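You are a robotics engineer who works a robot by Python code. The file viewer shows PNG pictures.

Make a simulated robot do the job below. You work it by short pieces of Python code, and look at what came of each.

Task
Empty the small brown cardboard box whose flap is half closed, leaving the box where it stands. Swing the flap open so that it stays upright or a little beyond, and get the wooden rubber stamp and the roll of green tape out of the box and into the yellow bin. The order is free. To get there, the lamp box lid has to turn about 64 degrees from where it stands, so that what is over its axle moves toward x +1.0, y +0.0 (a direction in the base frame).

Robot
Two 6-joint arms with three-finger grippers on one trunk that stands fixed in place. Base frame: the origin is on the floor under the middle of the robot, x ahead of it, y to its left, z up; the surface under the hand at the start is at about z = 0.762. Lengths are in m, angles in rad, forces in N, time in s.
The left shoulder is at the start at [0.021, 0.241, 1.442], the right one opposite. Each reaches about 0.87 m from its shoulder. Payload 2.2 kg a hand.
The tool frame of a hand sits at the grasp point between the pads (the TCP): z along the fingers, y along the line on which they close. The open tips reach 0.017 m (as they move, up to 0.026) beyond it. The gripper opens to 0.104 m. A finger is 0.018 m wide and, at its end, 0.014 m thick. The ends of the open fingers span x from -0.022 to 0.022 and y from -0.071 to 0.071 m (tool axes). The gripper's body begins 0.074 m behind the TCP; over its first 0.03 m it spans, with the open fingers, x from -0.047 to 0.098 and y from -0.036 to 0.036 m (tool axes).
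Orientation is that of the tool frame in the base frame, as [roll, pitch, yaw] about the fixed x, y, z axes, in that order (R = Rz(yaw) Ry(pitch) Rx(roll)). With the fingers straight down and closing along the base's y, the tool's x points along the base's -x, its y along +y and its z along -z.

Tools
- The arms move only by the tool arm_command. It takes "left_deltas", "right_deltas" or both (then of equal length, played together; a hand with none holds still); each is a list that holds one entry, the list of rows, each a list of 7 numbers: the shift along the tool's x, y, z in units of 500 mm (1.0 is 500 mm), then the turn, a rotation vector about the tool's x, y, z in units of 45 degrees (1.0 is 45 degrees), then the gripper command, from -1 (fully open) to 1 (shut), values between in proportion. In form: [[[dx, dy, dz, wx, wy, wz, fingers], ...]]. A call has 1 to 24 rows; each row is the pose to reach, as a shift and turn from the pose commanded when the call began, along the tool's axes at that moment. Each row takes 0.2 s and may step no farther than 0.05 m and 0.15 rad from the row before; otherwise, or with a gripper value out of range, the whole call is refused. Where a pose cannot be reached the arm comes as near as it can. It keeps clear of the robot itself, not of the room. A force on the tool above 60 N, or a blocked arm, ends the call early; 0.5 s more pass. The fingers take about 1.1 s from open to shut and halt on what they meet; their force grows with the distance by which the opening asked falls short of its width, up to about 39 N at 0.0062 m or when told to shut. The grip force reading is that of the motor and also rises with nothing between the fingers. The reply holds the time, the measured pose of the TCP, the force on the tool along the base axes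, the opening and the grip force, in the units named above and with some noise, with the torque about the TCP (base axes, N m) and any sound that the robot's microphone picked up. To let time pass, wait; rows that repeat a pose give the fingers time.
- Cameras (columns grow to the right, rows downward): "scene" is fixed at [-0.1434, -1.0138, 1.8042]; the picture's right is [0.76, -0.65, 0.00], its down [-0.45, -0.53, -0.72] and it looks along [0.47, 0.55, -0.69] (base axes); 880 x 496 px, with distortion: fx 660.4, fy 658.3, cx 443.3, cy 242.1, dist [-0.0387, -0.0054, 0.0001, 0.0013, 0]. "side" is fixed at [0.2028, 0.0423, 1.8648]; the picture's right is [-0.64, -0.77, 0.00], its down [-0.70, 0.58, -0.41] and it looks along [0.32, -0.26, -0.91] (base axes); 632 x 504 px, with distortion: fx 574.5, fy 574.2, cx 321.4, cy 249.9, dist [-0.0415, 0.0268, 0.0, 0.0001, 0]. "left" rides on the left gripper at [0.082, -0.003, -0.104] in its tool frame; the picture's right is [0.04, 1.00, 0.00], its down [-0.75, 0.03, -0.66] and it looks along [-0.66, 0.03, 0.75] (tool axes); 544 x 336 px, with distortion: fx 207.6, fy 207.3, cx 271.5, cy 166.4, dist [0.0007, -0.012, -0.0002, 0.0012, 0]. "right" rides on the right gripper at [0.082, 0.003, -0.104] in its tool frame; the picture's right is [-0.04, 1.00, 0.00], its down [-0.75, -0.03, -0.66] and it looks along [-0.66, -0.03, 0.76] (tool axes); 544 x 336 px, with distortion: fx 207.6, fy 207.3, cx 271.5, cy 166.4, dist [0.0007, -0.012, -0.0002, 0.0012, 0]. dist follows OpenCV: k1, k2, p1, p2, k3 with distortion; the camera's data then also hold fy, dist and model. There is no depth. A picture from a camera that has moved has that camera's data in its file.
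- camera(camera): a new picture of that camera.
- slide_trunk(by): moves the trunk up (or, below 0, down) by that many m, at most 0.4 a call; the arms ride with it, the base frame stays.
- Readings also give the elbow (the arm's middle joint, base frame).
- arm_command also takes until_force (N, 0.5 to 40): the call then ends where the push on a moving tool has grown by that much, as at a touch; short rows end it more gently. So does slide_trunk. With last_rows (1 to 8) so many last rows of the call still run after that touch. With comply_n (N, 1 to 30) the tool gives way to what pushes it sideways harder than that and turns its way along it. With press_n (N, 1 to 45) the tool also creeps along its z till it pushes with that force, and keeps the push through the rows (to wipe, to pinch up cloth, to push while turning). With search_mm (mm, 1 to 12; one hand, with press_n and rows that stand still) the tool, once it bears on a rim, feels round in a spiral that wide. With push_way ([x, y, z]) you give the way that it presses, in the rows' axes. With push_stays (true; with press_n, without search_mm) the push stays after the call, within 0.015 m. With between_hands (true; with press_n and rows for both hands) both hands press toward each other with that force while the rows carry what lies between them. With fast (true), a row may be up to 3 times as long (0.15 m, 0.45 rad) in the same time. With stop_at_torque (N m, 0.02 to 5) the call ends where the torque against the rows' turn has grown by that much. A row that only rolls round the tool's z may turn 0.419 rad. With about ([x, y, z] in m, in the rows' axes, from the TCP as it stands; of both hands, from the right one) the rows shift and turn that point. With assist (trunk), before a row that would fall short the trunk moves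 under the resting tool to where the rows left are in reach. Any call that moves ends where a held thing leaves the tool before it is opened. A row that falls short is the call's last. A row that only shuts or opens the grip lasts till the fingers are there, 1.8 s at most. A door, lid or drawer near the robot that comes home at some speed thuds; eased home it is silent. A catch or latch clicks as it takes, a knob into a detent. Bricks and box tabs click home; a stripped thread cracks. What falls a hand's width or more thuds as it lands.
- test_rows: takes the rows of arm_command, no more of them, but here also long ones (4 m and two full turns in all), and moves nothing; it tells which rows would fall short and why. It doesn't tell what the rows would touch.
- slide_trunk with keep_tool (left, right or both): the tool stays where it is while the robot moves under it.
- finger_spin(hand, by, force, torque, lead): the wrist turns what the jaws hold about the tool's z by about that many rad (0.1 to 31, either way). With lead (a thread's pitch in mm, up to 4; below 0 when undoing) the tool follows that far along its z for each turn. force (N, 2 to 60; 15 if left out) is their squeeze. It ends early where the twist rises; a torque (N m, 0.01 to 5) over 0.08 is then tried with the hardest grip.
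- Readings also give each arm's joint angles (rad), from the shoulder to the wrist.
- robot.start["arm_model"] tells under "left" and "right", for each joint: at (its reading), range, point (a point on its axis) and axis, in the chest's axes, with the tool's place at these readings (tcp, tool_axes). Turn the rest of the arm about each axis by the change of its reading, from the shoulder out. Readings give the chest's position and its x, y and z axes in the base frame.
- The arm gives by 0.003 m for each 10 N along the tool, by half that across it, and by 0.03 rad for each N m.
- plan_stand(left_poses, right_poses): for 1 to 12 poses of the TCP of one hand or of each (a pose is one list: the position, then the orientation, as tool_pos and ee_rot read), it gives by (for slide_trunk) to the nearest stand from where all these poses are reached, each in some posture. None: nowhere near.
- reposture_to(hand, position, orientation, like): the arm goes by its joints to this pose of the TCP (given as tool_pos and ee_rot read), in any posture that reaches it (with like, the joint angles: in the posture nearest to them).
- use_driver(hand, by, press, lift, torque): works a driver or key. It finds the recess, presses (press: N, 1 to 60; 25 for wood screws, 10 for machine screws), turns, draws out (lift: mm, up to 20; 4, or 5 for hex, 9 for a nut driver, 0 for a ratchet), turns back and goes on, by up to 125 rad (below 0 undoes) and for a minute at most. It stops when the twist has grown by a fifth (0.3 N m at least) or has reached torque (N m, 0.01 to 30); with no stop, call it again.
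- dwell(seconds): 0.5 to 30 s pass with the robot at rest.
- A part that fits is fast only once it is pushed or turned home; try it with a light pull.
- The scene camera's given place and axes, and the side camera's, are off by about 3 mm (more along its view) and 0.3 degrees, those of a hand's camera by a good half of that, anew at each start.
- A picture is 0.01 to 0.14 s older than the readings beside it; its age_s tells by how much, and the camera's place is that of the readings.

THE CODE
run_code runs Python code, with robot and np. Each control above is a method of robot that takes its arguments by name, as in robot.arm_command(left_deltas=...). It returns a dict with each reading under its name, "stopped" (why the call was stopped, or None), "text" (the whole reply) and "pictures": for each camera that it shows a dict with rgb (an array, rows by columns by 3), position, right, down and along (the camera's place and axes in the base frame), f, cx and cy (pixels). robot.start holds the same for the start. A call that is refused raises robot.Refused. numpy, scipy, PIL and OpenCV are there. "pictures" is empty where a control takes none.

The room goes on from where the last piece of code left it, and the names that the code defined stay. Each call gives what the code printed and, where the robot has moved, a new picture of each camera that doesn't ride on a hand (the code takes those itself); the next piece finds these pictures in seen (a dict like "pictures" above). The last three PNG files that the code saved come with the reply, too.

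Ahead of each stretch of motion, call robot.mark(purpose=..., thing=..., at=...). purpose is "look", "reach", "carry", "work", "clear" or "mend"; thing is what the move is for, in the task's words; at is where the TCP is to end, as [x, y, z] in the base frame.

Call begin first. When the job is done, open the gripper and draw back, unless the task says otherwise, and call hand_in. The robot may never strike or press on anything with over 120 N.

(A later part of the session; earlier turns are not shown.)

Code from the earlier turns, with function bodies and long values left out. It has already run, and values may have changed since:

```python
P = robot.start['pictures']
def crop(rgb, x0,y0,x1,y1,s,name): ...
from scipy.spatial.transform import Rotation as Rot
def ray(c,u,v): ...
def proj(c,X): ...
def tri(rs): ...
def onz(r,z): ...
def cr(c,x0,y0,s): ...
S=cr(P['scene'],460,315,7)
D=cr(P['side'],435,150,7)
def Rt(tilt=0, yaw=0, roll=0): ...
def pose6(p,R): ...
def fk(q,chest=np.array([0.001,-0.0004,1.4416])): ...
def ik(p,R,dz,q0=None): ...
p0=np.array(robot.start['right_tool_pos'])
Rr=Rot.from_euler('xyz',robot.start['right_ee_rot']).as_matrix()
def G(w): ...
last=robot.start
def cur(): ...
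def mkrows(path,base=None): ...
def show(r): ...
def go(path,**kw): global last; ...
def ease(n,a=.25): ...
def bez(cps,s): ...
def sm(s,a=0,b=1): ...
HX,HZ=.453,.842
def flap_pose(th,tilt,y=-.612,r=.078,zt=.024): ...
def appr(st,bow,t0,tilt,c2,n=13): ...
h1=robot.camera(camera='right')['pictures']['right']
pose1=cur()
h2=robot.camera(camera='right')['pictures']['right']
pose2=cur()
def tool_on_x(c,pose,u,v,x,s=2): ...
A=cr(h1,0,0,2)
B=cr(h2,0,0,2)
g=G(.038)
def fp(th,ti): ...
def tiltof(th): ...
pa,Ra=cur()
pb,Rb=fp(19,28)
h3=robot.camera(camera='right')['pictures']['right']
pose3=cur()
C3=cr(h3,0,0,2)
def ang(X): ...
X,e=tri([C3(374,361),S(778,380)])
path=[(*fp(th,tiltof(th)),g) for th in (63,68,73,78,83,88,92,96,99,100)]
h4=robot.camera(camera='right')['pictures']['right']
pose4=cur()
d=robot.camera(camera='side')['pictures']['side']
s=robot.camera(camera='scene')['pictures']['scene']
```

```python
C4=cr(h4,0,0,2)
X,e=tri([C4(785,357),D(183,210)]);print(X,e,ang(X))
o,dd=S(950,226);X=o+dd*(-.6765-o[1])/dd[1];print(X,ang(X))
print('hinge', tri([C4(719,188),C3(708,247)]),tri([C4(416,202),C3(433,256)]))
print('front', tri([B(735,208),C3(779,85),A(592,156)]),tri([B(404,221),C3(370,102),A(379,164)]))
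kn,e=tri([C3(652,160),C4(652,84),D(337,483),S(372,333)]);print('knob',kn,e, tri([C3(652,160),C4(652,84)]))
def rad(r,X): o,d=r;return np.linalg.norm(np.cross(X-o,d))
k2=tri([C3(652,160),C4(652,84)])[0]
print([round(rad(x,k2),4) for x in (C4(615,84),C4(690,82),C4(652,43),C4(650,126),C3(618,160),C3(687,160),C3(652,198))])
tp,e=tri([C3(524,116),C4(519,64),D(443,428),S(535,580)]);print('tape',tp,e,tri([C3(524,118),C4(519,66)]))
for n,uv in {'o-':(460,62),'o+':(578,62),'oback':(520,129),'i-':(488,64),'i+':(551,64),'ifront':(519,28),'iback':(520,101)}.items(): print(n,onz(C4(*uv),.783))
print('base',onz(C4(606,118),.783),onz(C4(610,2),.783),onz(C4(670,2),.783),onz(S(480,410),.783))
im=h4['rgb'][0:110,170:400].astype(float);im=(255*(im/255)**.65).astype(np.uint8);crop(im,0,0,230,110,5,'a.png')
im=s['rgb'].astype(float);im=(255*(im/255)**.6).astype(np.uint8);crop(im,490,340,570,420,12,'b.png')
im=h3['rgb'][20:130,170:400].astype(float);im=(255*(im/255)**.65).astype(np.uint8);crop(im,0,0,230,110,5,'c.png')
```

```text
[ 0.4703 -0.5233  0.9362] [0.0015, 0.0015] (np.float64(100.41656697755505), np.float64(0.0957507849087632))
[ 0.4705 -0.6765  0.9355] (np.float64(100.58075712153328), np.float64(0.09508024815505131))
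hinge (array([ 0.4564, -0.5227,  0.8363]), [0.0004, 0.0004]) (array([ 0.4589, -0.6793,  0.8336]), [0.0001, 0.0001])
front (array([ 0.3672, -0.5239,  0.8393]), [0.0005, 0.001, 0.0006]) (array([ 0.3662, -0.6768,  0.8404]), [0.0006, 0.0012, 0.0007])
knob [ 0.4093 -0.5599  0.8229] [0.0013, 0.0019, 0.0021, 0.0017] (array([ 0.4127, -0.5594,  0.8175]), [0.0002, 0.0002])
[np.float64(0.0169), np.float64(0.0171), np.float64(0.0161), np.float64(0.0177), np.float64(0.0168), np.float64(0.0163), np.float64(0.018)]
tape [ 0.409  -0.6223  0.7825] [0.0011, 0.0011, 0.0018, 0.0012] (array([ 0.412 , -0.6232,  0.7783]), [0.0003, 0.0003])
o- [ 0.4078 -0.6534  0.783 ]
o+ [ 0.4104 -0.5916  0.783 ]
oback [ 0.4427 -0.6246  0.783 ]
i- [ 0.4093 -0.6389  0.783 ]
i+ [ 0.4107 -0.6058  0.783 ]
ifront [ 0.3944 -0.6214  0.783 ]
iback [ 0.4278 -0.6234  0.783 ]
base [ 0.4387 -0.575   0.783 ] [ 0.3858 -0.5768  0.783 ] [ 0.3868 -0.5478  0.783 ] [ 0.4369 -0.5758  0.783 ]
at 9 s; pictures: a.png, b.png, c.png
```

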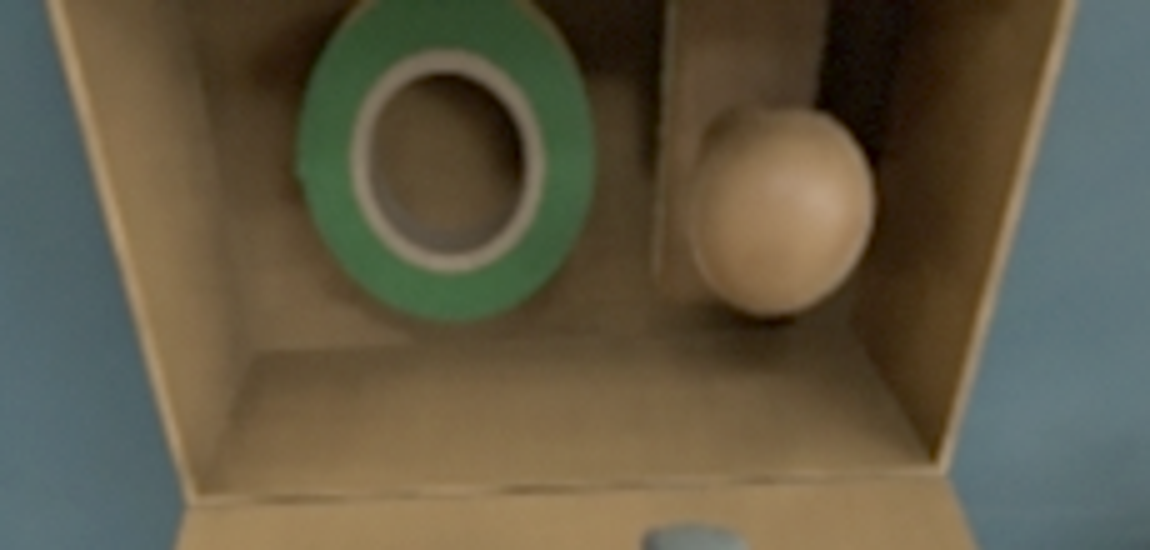

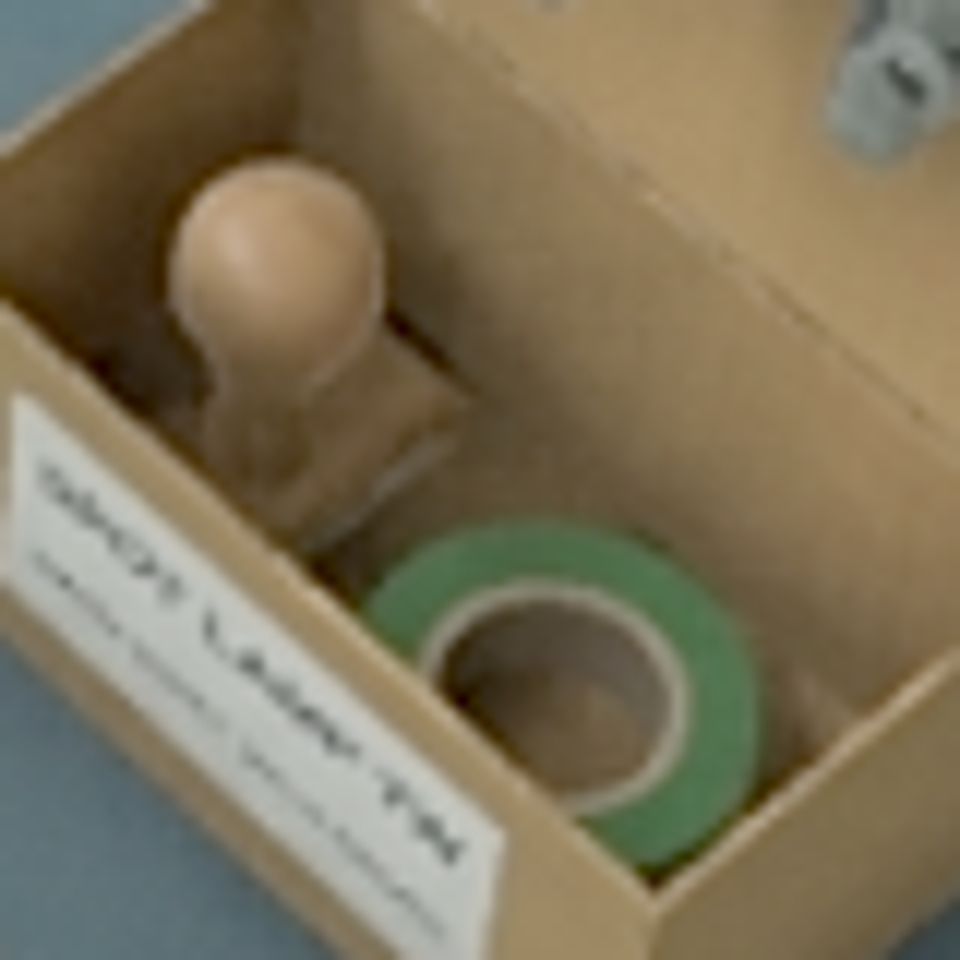

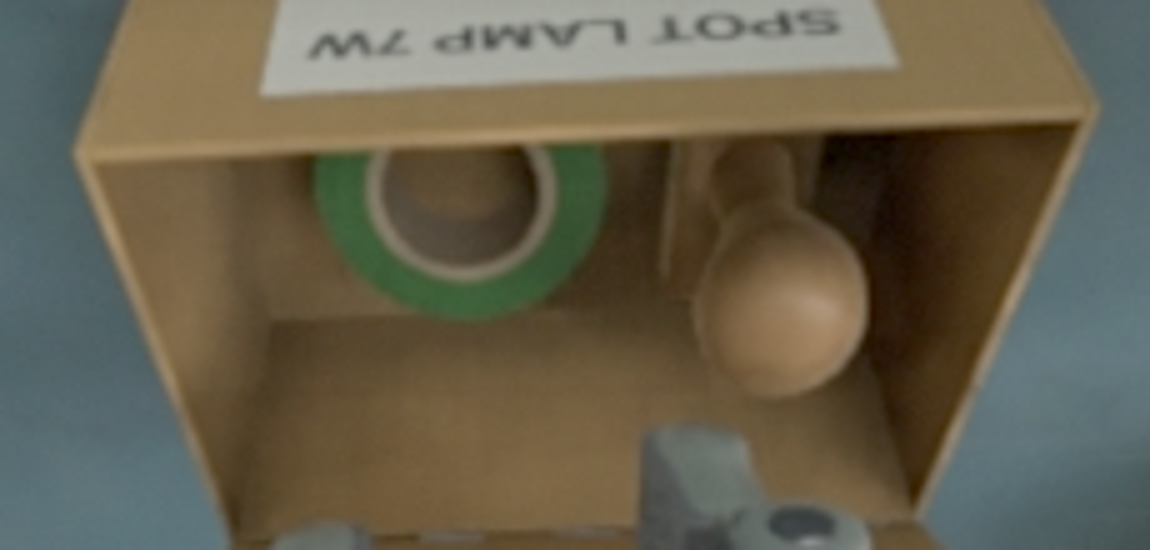

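```python
pa,Ra=cur();pb=np.array([.4095,-.560,.874])
path=[(bez([pa,pa+[-.035,.004,.002],pb+[0,-.008,.05],pb],s),Rt(5*(1-sm(s,0,.7)),90*u),g) for s,u in zip(ease(16,.2),ease(16,.2))]
print(robot.test_rows(right_deltas=mkrows(path+[(pb+[0,0,-.04],Rt(0,90),g)]))['text'])
fpts=np.array([[-.022,.032,.022],[-.0245,.04,-.008],[-.0245,.041,-.036],[-.009,-.032,.022],[-.0115,-.04,-.008],[-.0115,-.042,-.036]])
for p,R,_ in path:
    W=p+fpts@R.T
    print(p,round(float(np.min(.453+(np.minimum(W[:,2],.94)-HZ)*np.tan(np.radians(10))-W[:,0])),4))
```

```text
every row is in reach
[ 0.4399 -0.6109  0.9388] 0.0037
[ 0.4352 -0.6099  0.9388] 0.011
[ 0.4295 -0.6077  0.9385] 0.0196
[ 0.4244 -0.6046  0.9374] 0.0215
[ 0.4202 -0.6009  0.9356] 0.0226
[ 0.4169 -0.5966  0.9331] 0.0228
[ 0.4144 -0.5919  0.9299] 0.0219
[ 0.4125 -0.587   0.9258] 0.0205
[ 0.4111 -0.5821  0.9209] 0.0188
[ 0.4102 -0.5772  0.9152] 0.017
[ 0.4097 -0.5726  0.9085] 0.0153
[ 0.4095 -0.5684  0.9009] 0.0137
[ 0.4094 -0.5647  0.8923] 0.0123
[ 0.4095 -0.562   0.8834] 0.0113
[ 0.4095 -0.5604  0.8766] 0.0107
[ 0.4095 -0.56    0.874 ] 0.0106
at 9 s; pictures: scene, side
```

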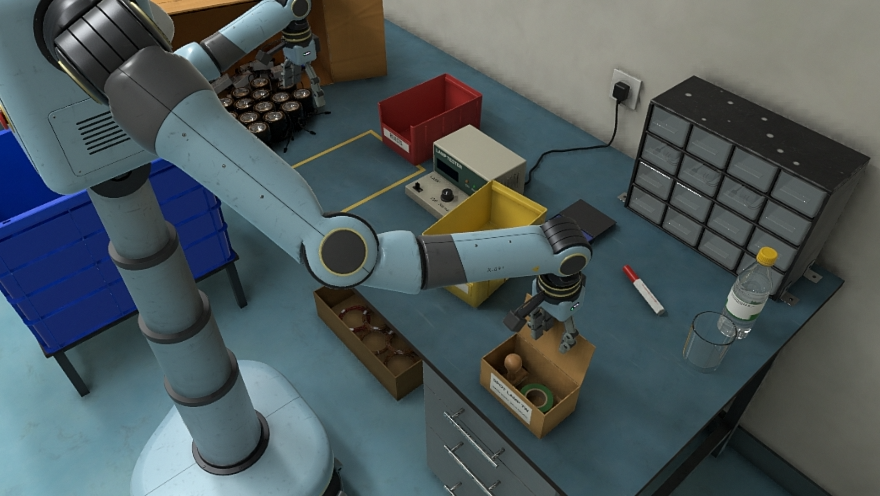

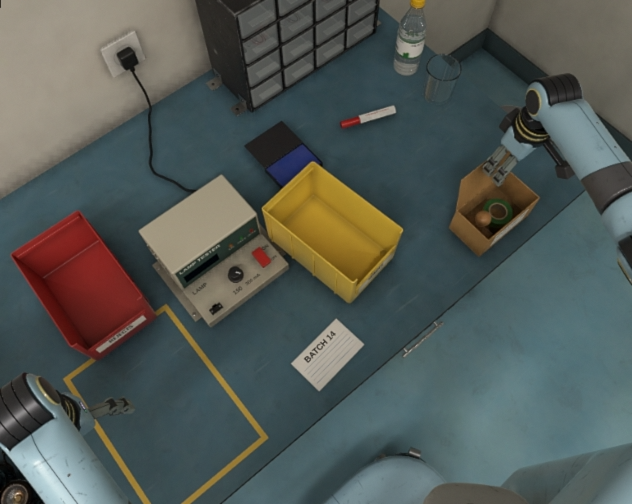

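```python
robot.mark(purpose='reach',thing='wooden rubber stamp',at=[.4095,-.560,.834])
r=go(path)
def snap():
    return [robot.camera(camera=k)['pictures'][k] for k in ('right','side','scene')]
h5,d,s=snap();pose5=cur()
crop(h5['rgb'],0,0,544,336,2,'a.png');crop(d['rgb'],435,150,565,270,7,'b.png');crop(s['rgb'],460,315,600,450,7,'c.png')
```

```text
t 13.0 stopped None
  right_tool_pos [0.4122, -0.5613, 0.8748]
  right_ee_rot [-3.138, -0.003, -1.571]
  right_contact_force [-0.2, 0.5, 0.3]
  right_torque [0.02, 0.02, 0.01]
  right_gripper_width 0.0378
  right_grasp_force 0.2
  right_joint angles [0.3, 0.613, 0.0, 0.935, 0.599, -1.337, -1.929]
  chest position [0.001, -0.0004, 1.4416]
  left_tool_pos [0.5008, 0.2403, 0.9892]
["right joints allow a turn about the tool's z of: [4.887, -1.047]"]
at 13 s; pictures: scene, side, a.png, b.png, c.png
```

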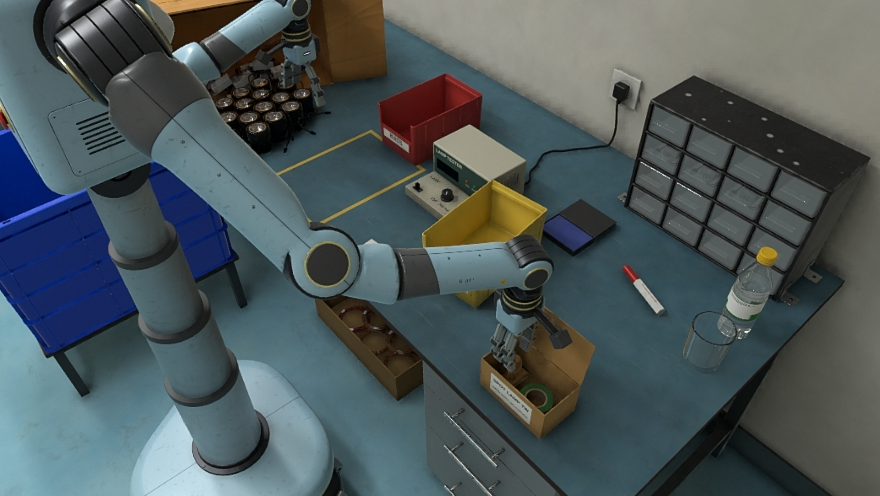

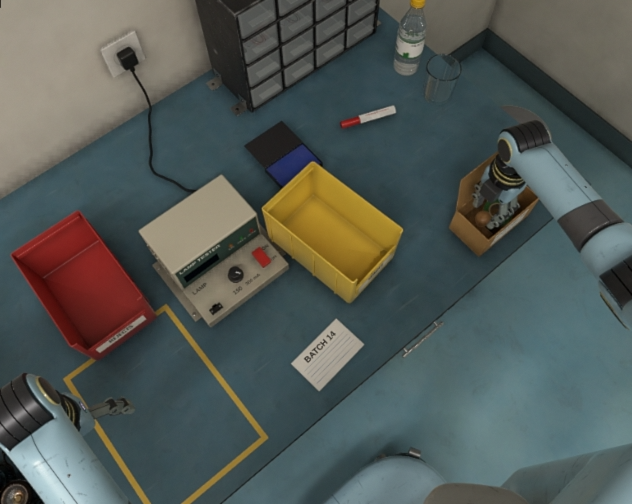

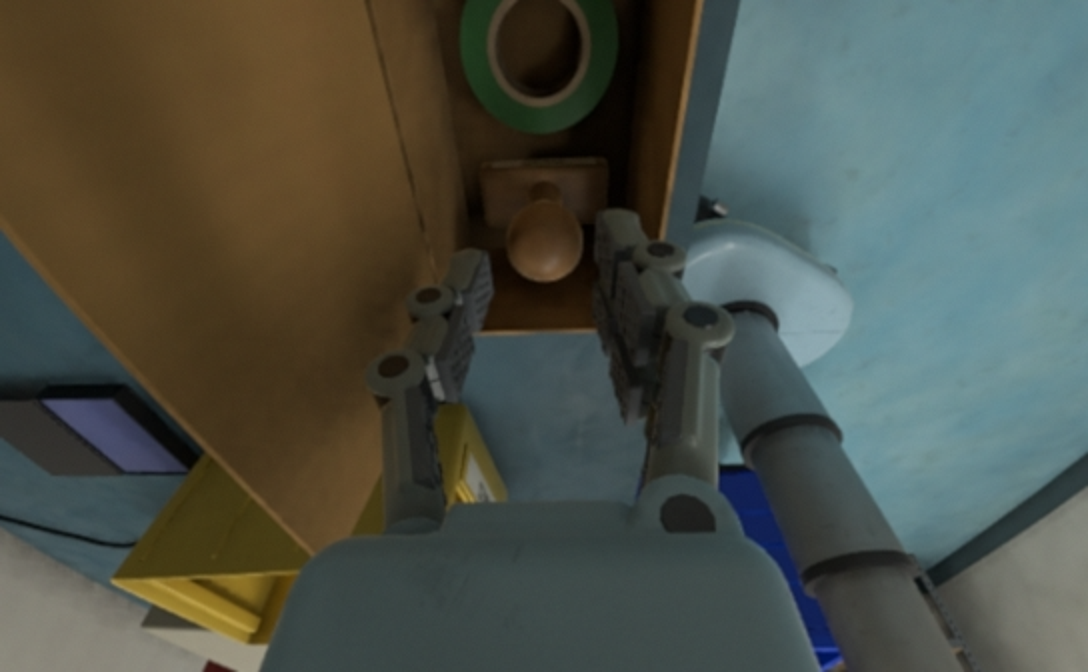

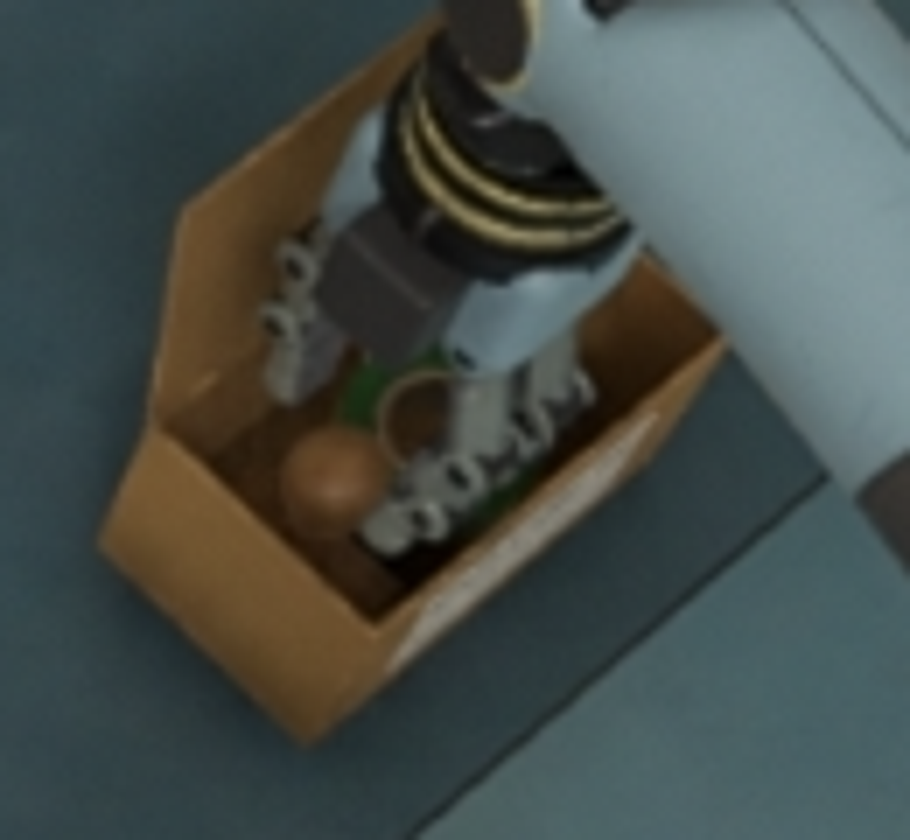

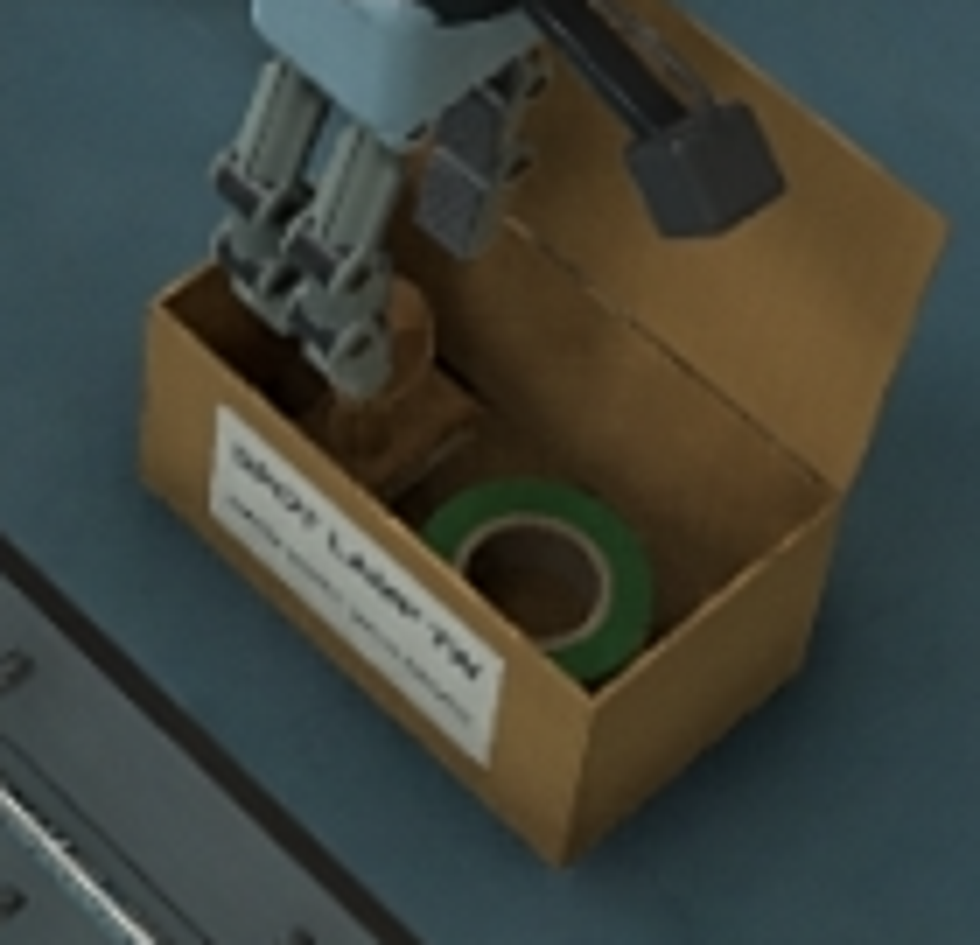

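```python
C5=cr(h5,0,0,2)
kn5,e=tri([C3(652,160),C4(652,84),C5(545,242)]);print('knob',kn5,e,[round(rad(x,kn5),4) for x in (C5(507,242),C5(583,242),C5(545,282))])
print('knob z.822',onz(C5(545,242),.822),'tape',onz(C5(540,45),.782),onz(C5(540,134),.782),onz(C5(540,98),.782),onz(C5(460,42),.782),onz(C5(619,42),.782))
print('hinge',onz(C5(368,0),.84),onz(C5(420,215),.84),'front in',onz(C5(697,0),.84),onz(C5(663,220),.84),'out',onz(C5(704,0),.84),'end',onz(C5(540,330),.84))
print('cam in tool',pose5[1].T@(h5['position']-pose5[0]),pose4[1].T@(h4['position']-pose4[0]),pose2[1].T@(h2['position']-pose2[0]))
print(tool_on_x(h5,pose5,487,251,.009),tool_on_x(h5,pose5,598,212,.022))
# commanded pose
pc,Rc=p0.copy(),Rr.copy()
ap=appr(p0,[0,0,-.12],.45,28,[.338,-.605,.98],14)
for (pm,Rm),(pt,Rt_),(pn,Rn) in zip([(p0,Rr),pose1,pose2,pose3,pose4],[ap[6][:2],(ap[-1][0]-[.001,0,0],ap[-1][1]),fp(60,tiltof(60)),fp(100,5),(pb,Rt(0,90))],[pose1,pose2,pose3,pose4,pose5]):
    pc=pc+Rc@Rm.T@(pt-pm);Rc=Rc@Rm.T@Rt_
    print(pc,pn-pc,Rot.from_matrix(Rn@Rc.T).as_rotvec())
print(np.mean([robot.camera(camera='right')['pictures']['right']['position'] for i in range(5)],0),h5['position'])
```

```text
knob [ 0.4117 -0.5594  0.8203] [0.0013, 0.0005, 0.0016] [np.float64(0.0163), np.float64(0.0156), np.float64(0.0183)]
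knob z.822 [ 0.412  -0.5585  0.822 ] tape [ 0.4116 -0.6225  0.782 ] [ 0.4131 -0.5899  0.782 ] [ 0.4124 -0.6041  0.782 ] [ 0.4427 -0.6249  0.782 ] [ 0.3809 -0.6223  0.782 ]
hinge [ 0.4552 -0.6405  0.84  ] [ 0.4554 -0.5806  0.84  ] front in [ 0.3695 -0.6368  0.84  ] [ 0.3694 -0.5753  0.84  ] out [ 0.3677 -0.6367  0.84  ] end [ 0.4154 -0.5257  0.84  ]
cam in tool [ 0.0819  0.0032 -0.1031] [ 0.0813  0.0022 -0.1049] [ 0.0801  0.0028 -0.1036]
[ 0.009  -0.0196  0.026 ] [0.022  0.0186 0.0258]
[ 0.3483 -0.559   1.0391] [0.0006 0.0008 0.0017] [0.0016 0.0067 0.0016]
[ 0.3289 -0.6129  0.9061] [-0.0022  0.002  -0.0006] [0.0021 0.0023 0.0013]
[ 0.3899 -0.6141  0.9235] [ 0.0005  0.0007 -0.0009] [0.0015 0.005  0.0007]
[ 0.443  -0.6127  0.939 ] [-0.0013  0.0016 -0.0003] [0.0051 0.0033 0.0026]
[ 0.4111 -0.5618  0.8739] [0.0011 0.0005 0.0009] [ 0.0021 -0.0003  0.0024]
[ 0.4086 -0.6429  0.9781] [ 0.4086 -0.6429  0.9781]
at 13 s; pictures: none, as the robot has not moved
```

```python
cmd=[np.array([.4116,-.5612,.8742]),Rt(0,90)]
def go(path,**kw):
    global last,cmd
    last=robot.arm_command(right_deltas=mkrows(path,base=cmd),**kw);show(last)
    cmd=[np.array(path[-1][0],float),path[-1][1]] if last['stopped'] is None else list(cur())
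    return last
def line(pb,n,g,Rb=None,a=.3):
    pa,Ra=cmd;Rb=Ra if Rb is None else Rb;w=Rot.from_matrix(Ra.T@Rb).as_rotvec()
    return [(pa+(np.array(pb)-pa)*s,Ra@Rot.from_rotvec(w*s).as_matrix(),g) for s in ease(n,a)]
ps=np.array([.4116,-.5597,.8325])
r=go(line(ps,6,g),until_force=5)
if r['stopped'] is None:
    r=go([(ps,Rt(0,90),G(.026))])
h6,d,s=snap();pose6=cur()
crop(h6['rgb'],0,0,544,336,2,'a.png');crop(d['rgb'],435,150,565,270,7,'b.png');crop(s['rgb'],460,315,600,450,7,'c.png')
```

```text
t 15.3 stopped None
  right_tool_pos [0.4092, -0.5589, 0.8324]
  right_ee_rot [-3.138, -0.003, -1.572]
  right_contact_force [-0.9, 0.7, 0.4]
  right_torque [0.01, -0.01, -0.02]
  right_gripper_width 0.0378
  right_grasp_force 0.1
  right_joint angles [0.377, 0.555, 0.0, 0.716, 0.552, -1.201, -2.007]
  chest position [0.001, -0.0004, 1.4416]
  left_tool_pos [0.5008, 0.2403, 0.9892]
["right joints allow a turn about the tool's z of: [4.887, -0.873]"]
t 16.4 stopped None
  right_tool_pos [0.4098, -0.5595, 0.8322]
  right_ee_rot [-3.14, -0.001, -1.572]
  right_contact_force [-0.5, 0.0, -0.3]
  right_torque [-0.02, 0.01, -0.01]
  right_gripper_width 0.0281
  right_grasp_force 3.8
  right_joint angles [0.386, 0.555, 0.0, 0.7, 0.55, -1.197, -2.014]
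  chest position [0.001, -0.0003, 1.4416]
  left_tool_pos [0.5008, 0.2404, 0.9892]
["right joints allow a turn about the tool's z of: [4.887, -0.873]"]
at 16 s; pictures: scene, side, a.png, b.png, c.png
```

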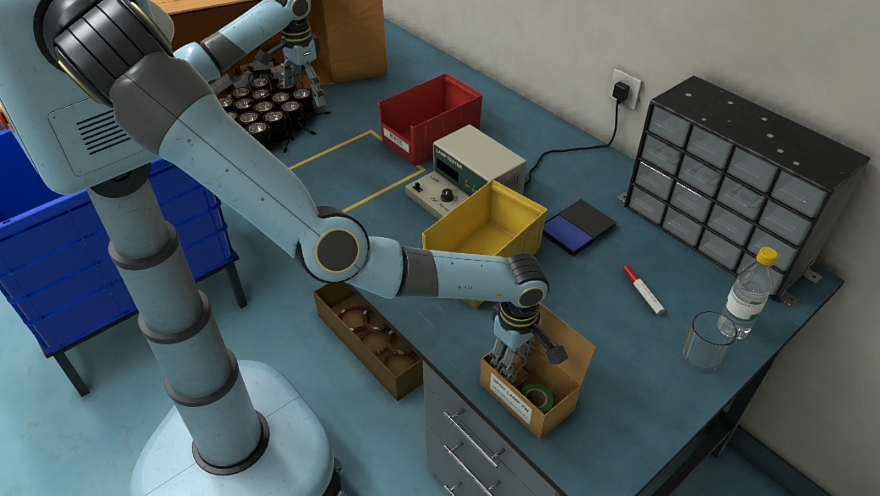

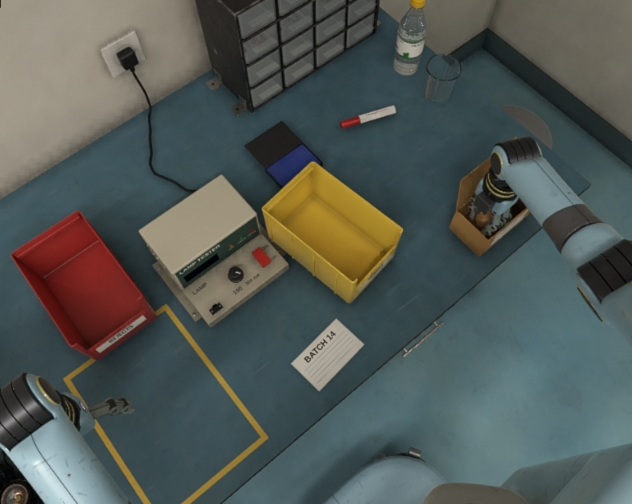

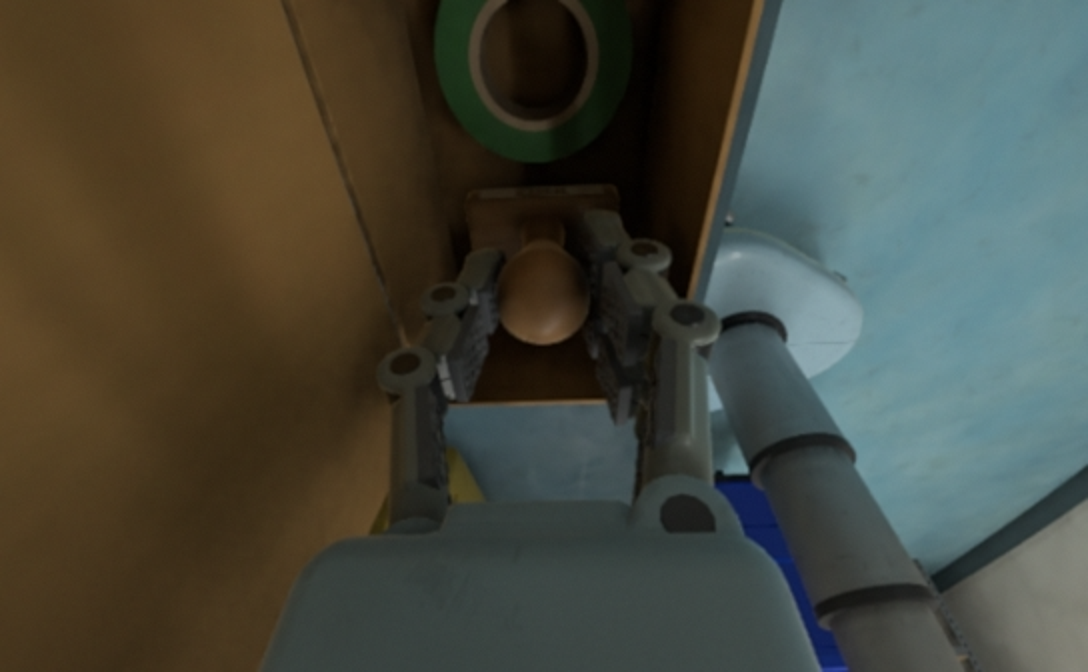

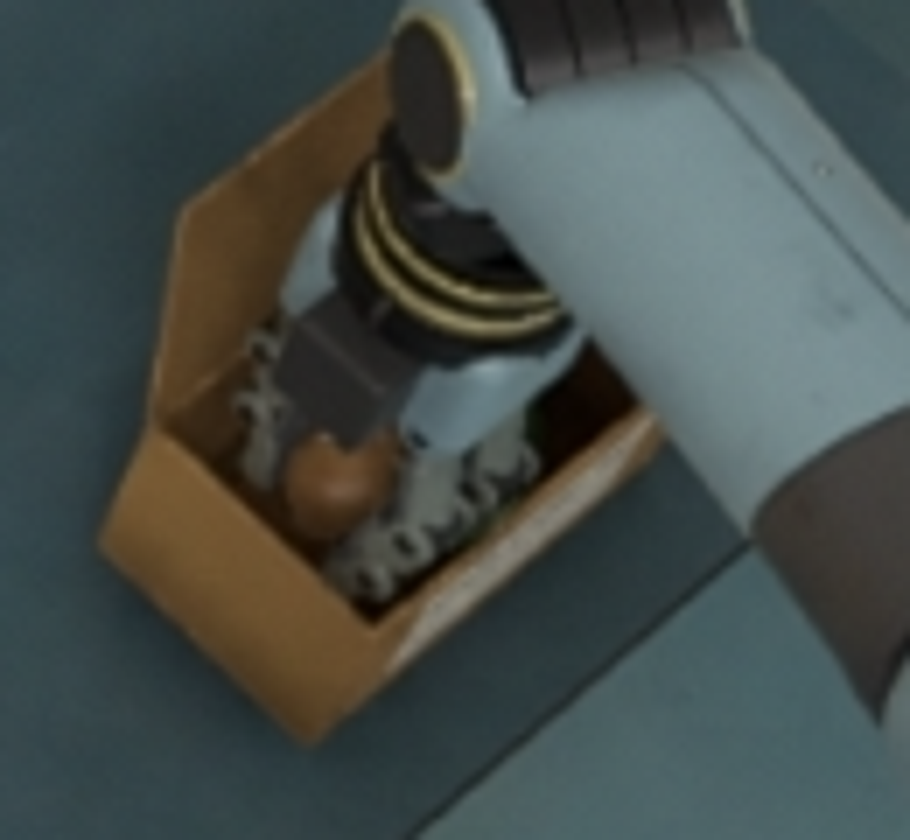

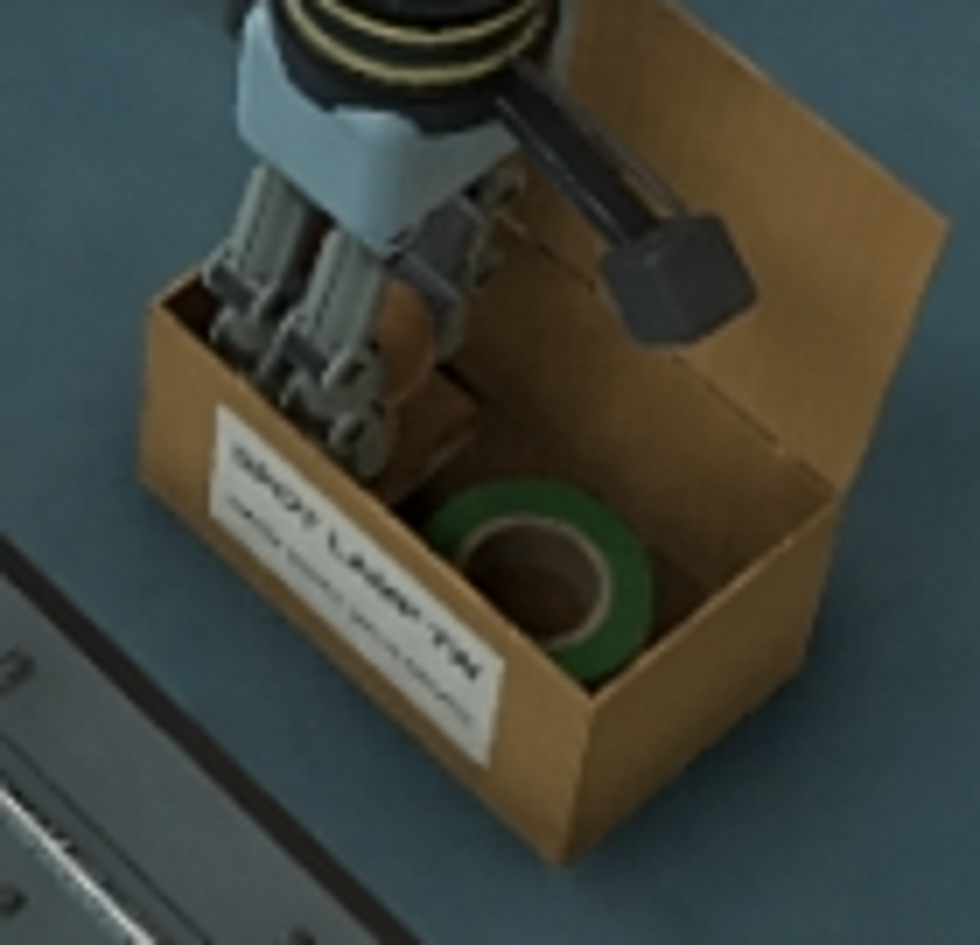

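```python
def curve(cps,n,a=.22):
    ts=np.linspace(0,1,600);X=np.array([bez(cps,t) for t in ts]);L=np.r_[0,np.cumsum(np.linalg.norm(np.diff(X,axis=0),axis=1))]
    return [(np.array([np.interp(s*L[-1],L,X[:,i]) for i in range(3)]),s) for s in ease(n,a)]
def chain(segs,n,a=.22):
    X=np.vstack([[bez(c,t) for t in np.linspace(0,1,200)] for c in segs]);L=np.r_[0,np.cumsum(np.linalg.norm(np.diff(X,axis=0),axis=1)+1e-9)]
    return [(np.array([np.interp(s*L[-1],L,X[:,i]) for i in range(3)]),s) for s in ease(n,a)]
gs=G(.020)
up=ps+[0,0,.08];pbin=np.array([.605,-.2955,.985])
path=[(p,Rt(0,90),gs) for p,s in chain([[ps,up],[up,up+[0,0,.10],[.44,-.46,1.01],pbin]],20,.3)]
for p,_,_ in path: print(p)
t=robot.test_rows(right_deltas=mkrows(path,cmd))['text'];print(t)
r=go([(ps,Rt(0,90),gs)])
if r['right_grasp_force']>10 and r['right_gripper_width']>.022 and t.startswith('every'):
    robot.mark(purpose='carry',thing='wooden rubber stamp',at=[.605,-.2955,.834])
    r=go(path)
h7,d,s=snap();pose7=cur()
crop(h7['rgb'],0,0,544,336,2,'a.png');crop(d['rgb'],435,150,565,270,7,'b.png');crop(s['rgb'],405,135,565,320,5,'c.png')
```

```text
[ 0.4116 -0.5597  0.8364]
[ 0.4116 -0.5597  0.8477]
[ 0.4116 -0.5597  0.8656]
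[ 0.4116 -0.5597  0.8889]
[ 0.4116 -0.5597  0.916 ]
[ 0.4131 -0.5553  0.9446]
[ 0.4186 -0.5415  0.9696]
[ 0.4292 -0.5197  0.9859]
[ 0.4429 -0.4952  0.9944]
[ 0.4583 -0.4705  0.9983]
[ 0.4749 -0.4463  0.9995]
[ 0.4923 -0.4227  0.9992]
[ 0.5104 -0.3996  0.9978]
[ 0.5292 -0.3771  0.9958]
[ 0.5482 -0.3553  0.9933]
[ 0.5664 -0.3354  0.9908]
[ 0.5822 -0.3187  0.9884]
[ 0.5946 -0.306   0.9866]
[ 0.6024 -0.2981  0.9854]
[ 0.605  -0.2955  0.985 ]
every row is in reach
t 16.9 stopped None
  right_tool_pos [0.4106, -0.5589, 0.8329]
  right_ee_rot [-3.14, -0.001, -1.572]
  right_contact_force [0.2, -0.5, 0.2]
  right_torque [0.03, -0.01, -0.02]
  right_gripper_width 0.0275
  right_grasp_force 35.2
  right_joint angles [0.38, 0.555, 0.0, 0.71, 0.552, -1.201, -2.011]
  chest position [0.001, -0.0004, 1.4416]
  left_tool_pos [0.5008, 0.2403, 0.9892]
["right joints allow a turn about the tool's z of: [4.887, -0.873]"]
t 21.4 stopped None
  right_tool_pos [0.6047, -0.2952, 0.984]
  right_ee_rot [-3.14, -0.001, -1.572]
  right_contact_force [0.9, 0.1, 0.3]
  right_torque [0.0, 0.0, 0.01]
  right_gripper_width 0.0275
  right_grasp_force 34.6
  right_joint angles [0.803, 0.091, 0.0, 0.771, 0.061, -1.573, -1.634]
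  chest position [0.0012, -0.0002, 1.4416]
  left_tool_pos [0.5009, 0.2404, 0.989]
["right joints allow a turn about the tool's z of: [4.538, -1.222]"]
at 21 s; pictures: scene, side, a.png, b.png, c.png
```

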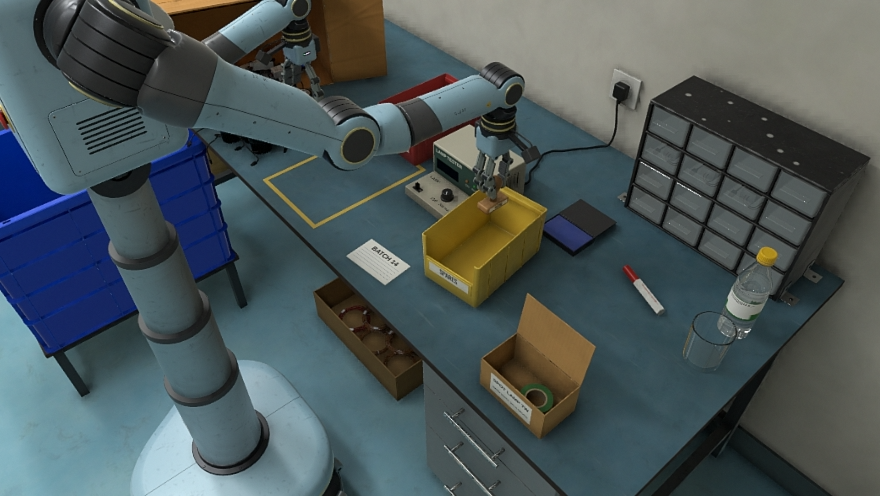

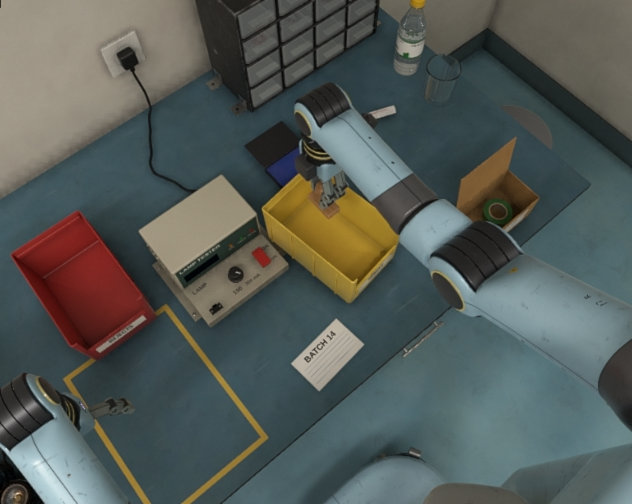

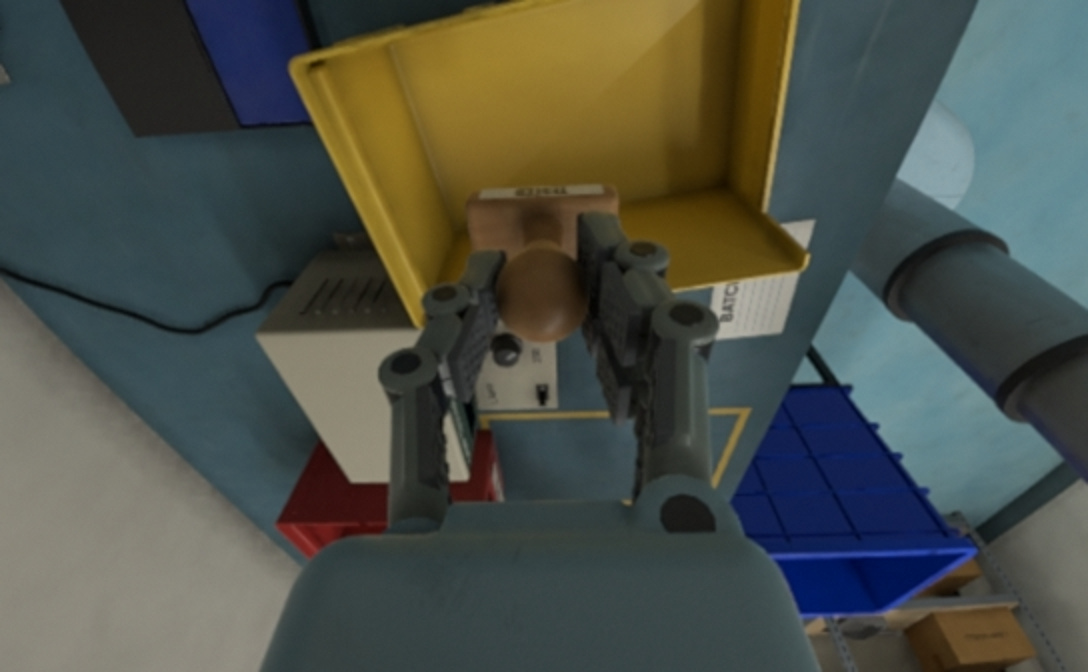

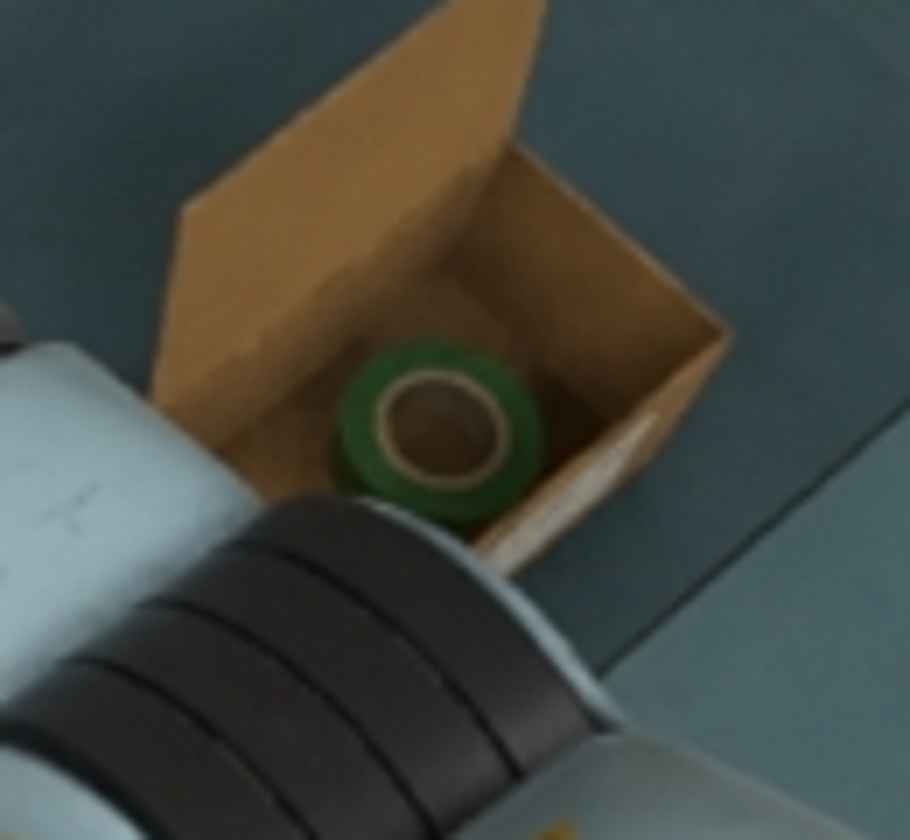

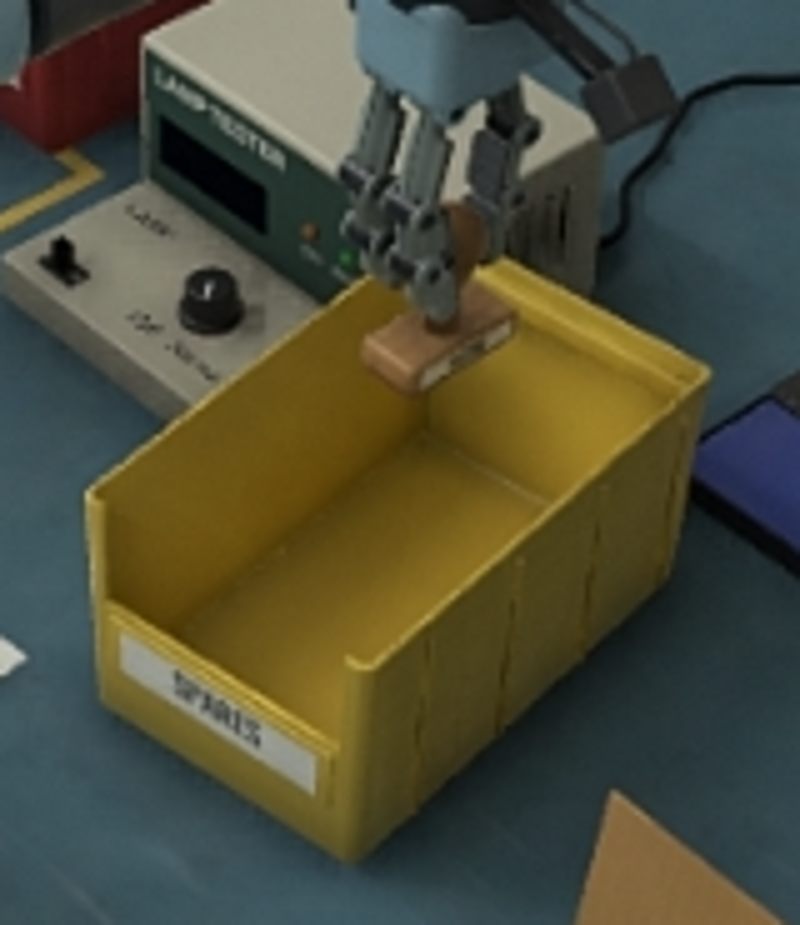

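```python
L=cr(P['left'],0,0,2)
ys=[onz(L(*uv),z)[1] for uv in ((765,100),(765,220),(790,290),(770,20)) for z in (.80,.85)]
print(np.round(ys,3), tri([L(836,135),ray(P['scene'],276,117)]),tri([L(836,135),ray(P['scene'],290,107)]),tri([L(836,135),ray(P['scene'],258,130)]))
if min(ys)>.33:
    last=robot.slide_trunk(by=-.135);show(last)
    cmd=[cmd[0]+[0,0,last['right_tool_pos'][2]-pose7[0][2]],cmd[1]]
    print(cmd[0])
    if last['stopped'] is None:
        pa=cmd[0]
        path=[(np.array([pa[0],pa[1],z]),cmd[1],gs) for z in np.r_[np.arange(pa[2]-.004,.8375,-.004),np.arange(.8365,.827,-.0015)]]
        print(robot.test_rows(right_deltas=mkrows(path,cmd))['text'])
        r=go(path,until_force=2.5)
h8,d,s=snap()
crop(h8['rgb'],0,0,544,336,2,'a.png');crop(d['rgb'],250,150,415,315,6,'b.png');crop(s['rgb'],405,135,565,320,5,'c.png')
```

```text
[0.382 0.358 0.413 0.384 0.46  0.422 0.369 0.347] (array([0.4866, 0.4167, 0.8279]), [0.0028, 0.0028]) (array([0.4897, 0.3711, 0.8796]), [0.0217, 0.0217]) (array([0.478 , 0.4688, 0.7673]), [0.0233, 0.0233])
t 23.6 stopped None
  right_tool_pos [0.604, -0.2957, 0.8499]
  right_ee_rot [-3.14, -0.001, -1.572]
  right_contact_force [-0.8, -0.7, -0.7]
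  right_torque [0.04, 0.03, -0.02]
  right_gripper_width 0.0275
  right_grasp_force 34.5
  right_joint angles [0.796, 0.093, 0.0, 0.817, 0.065, -1.593, -1.632]
  chest position [0.0061, -0.0, 1.3077]
  left_tool_pos [0.5006, 0.2406, 0.8543]
[]
[ 0.605  -0.2955  0.8509]
every row is in reach
t 25.3 stopped stopped in row 6 (right hand): the force on the tool changed by as much as was asked; the commanded pose now lies on the row's line, as far along as the tool got
  right_tool_pos [0.6041, -0.2954, 0.8349]
  right_ee_rot [-3.14, -0.001, -1.572]
  right_contact_force [0.3, 0.0, 0.0]
  right_torque [0.03, 0.04, 0.0]
  right_gripper_width 0.0275
  right_grasp_force 34.3
  right_joint angles [0.803, 0.091, 0.0, 0.759, 0.063, -1.543, -1.635]
  chest position [0.0062, -0.0, 1.3076]
  left_tool_pos [0.5006, 0.2406, 0.8538]
["right joints allow a turn about the tool's z of: [4.538, -1.222]", "stopped in row 6 (right hand): the force on the tool changed by as much as was asked; the commanded pose now lies on the row's line, as far along as the tool got"]
at 25 s; pictures: scene, side, a.png, b.png, c.png
```

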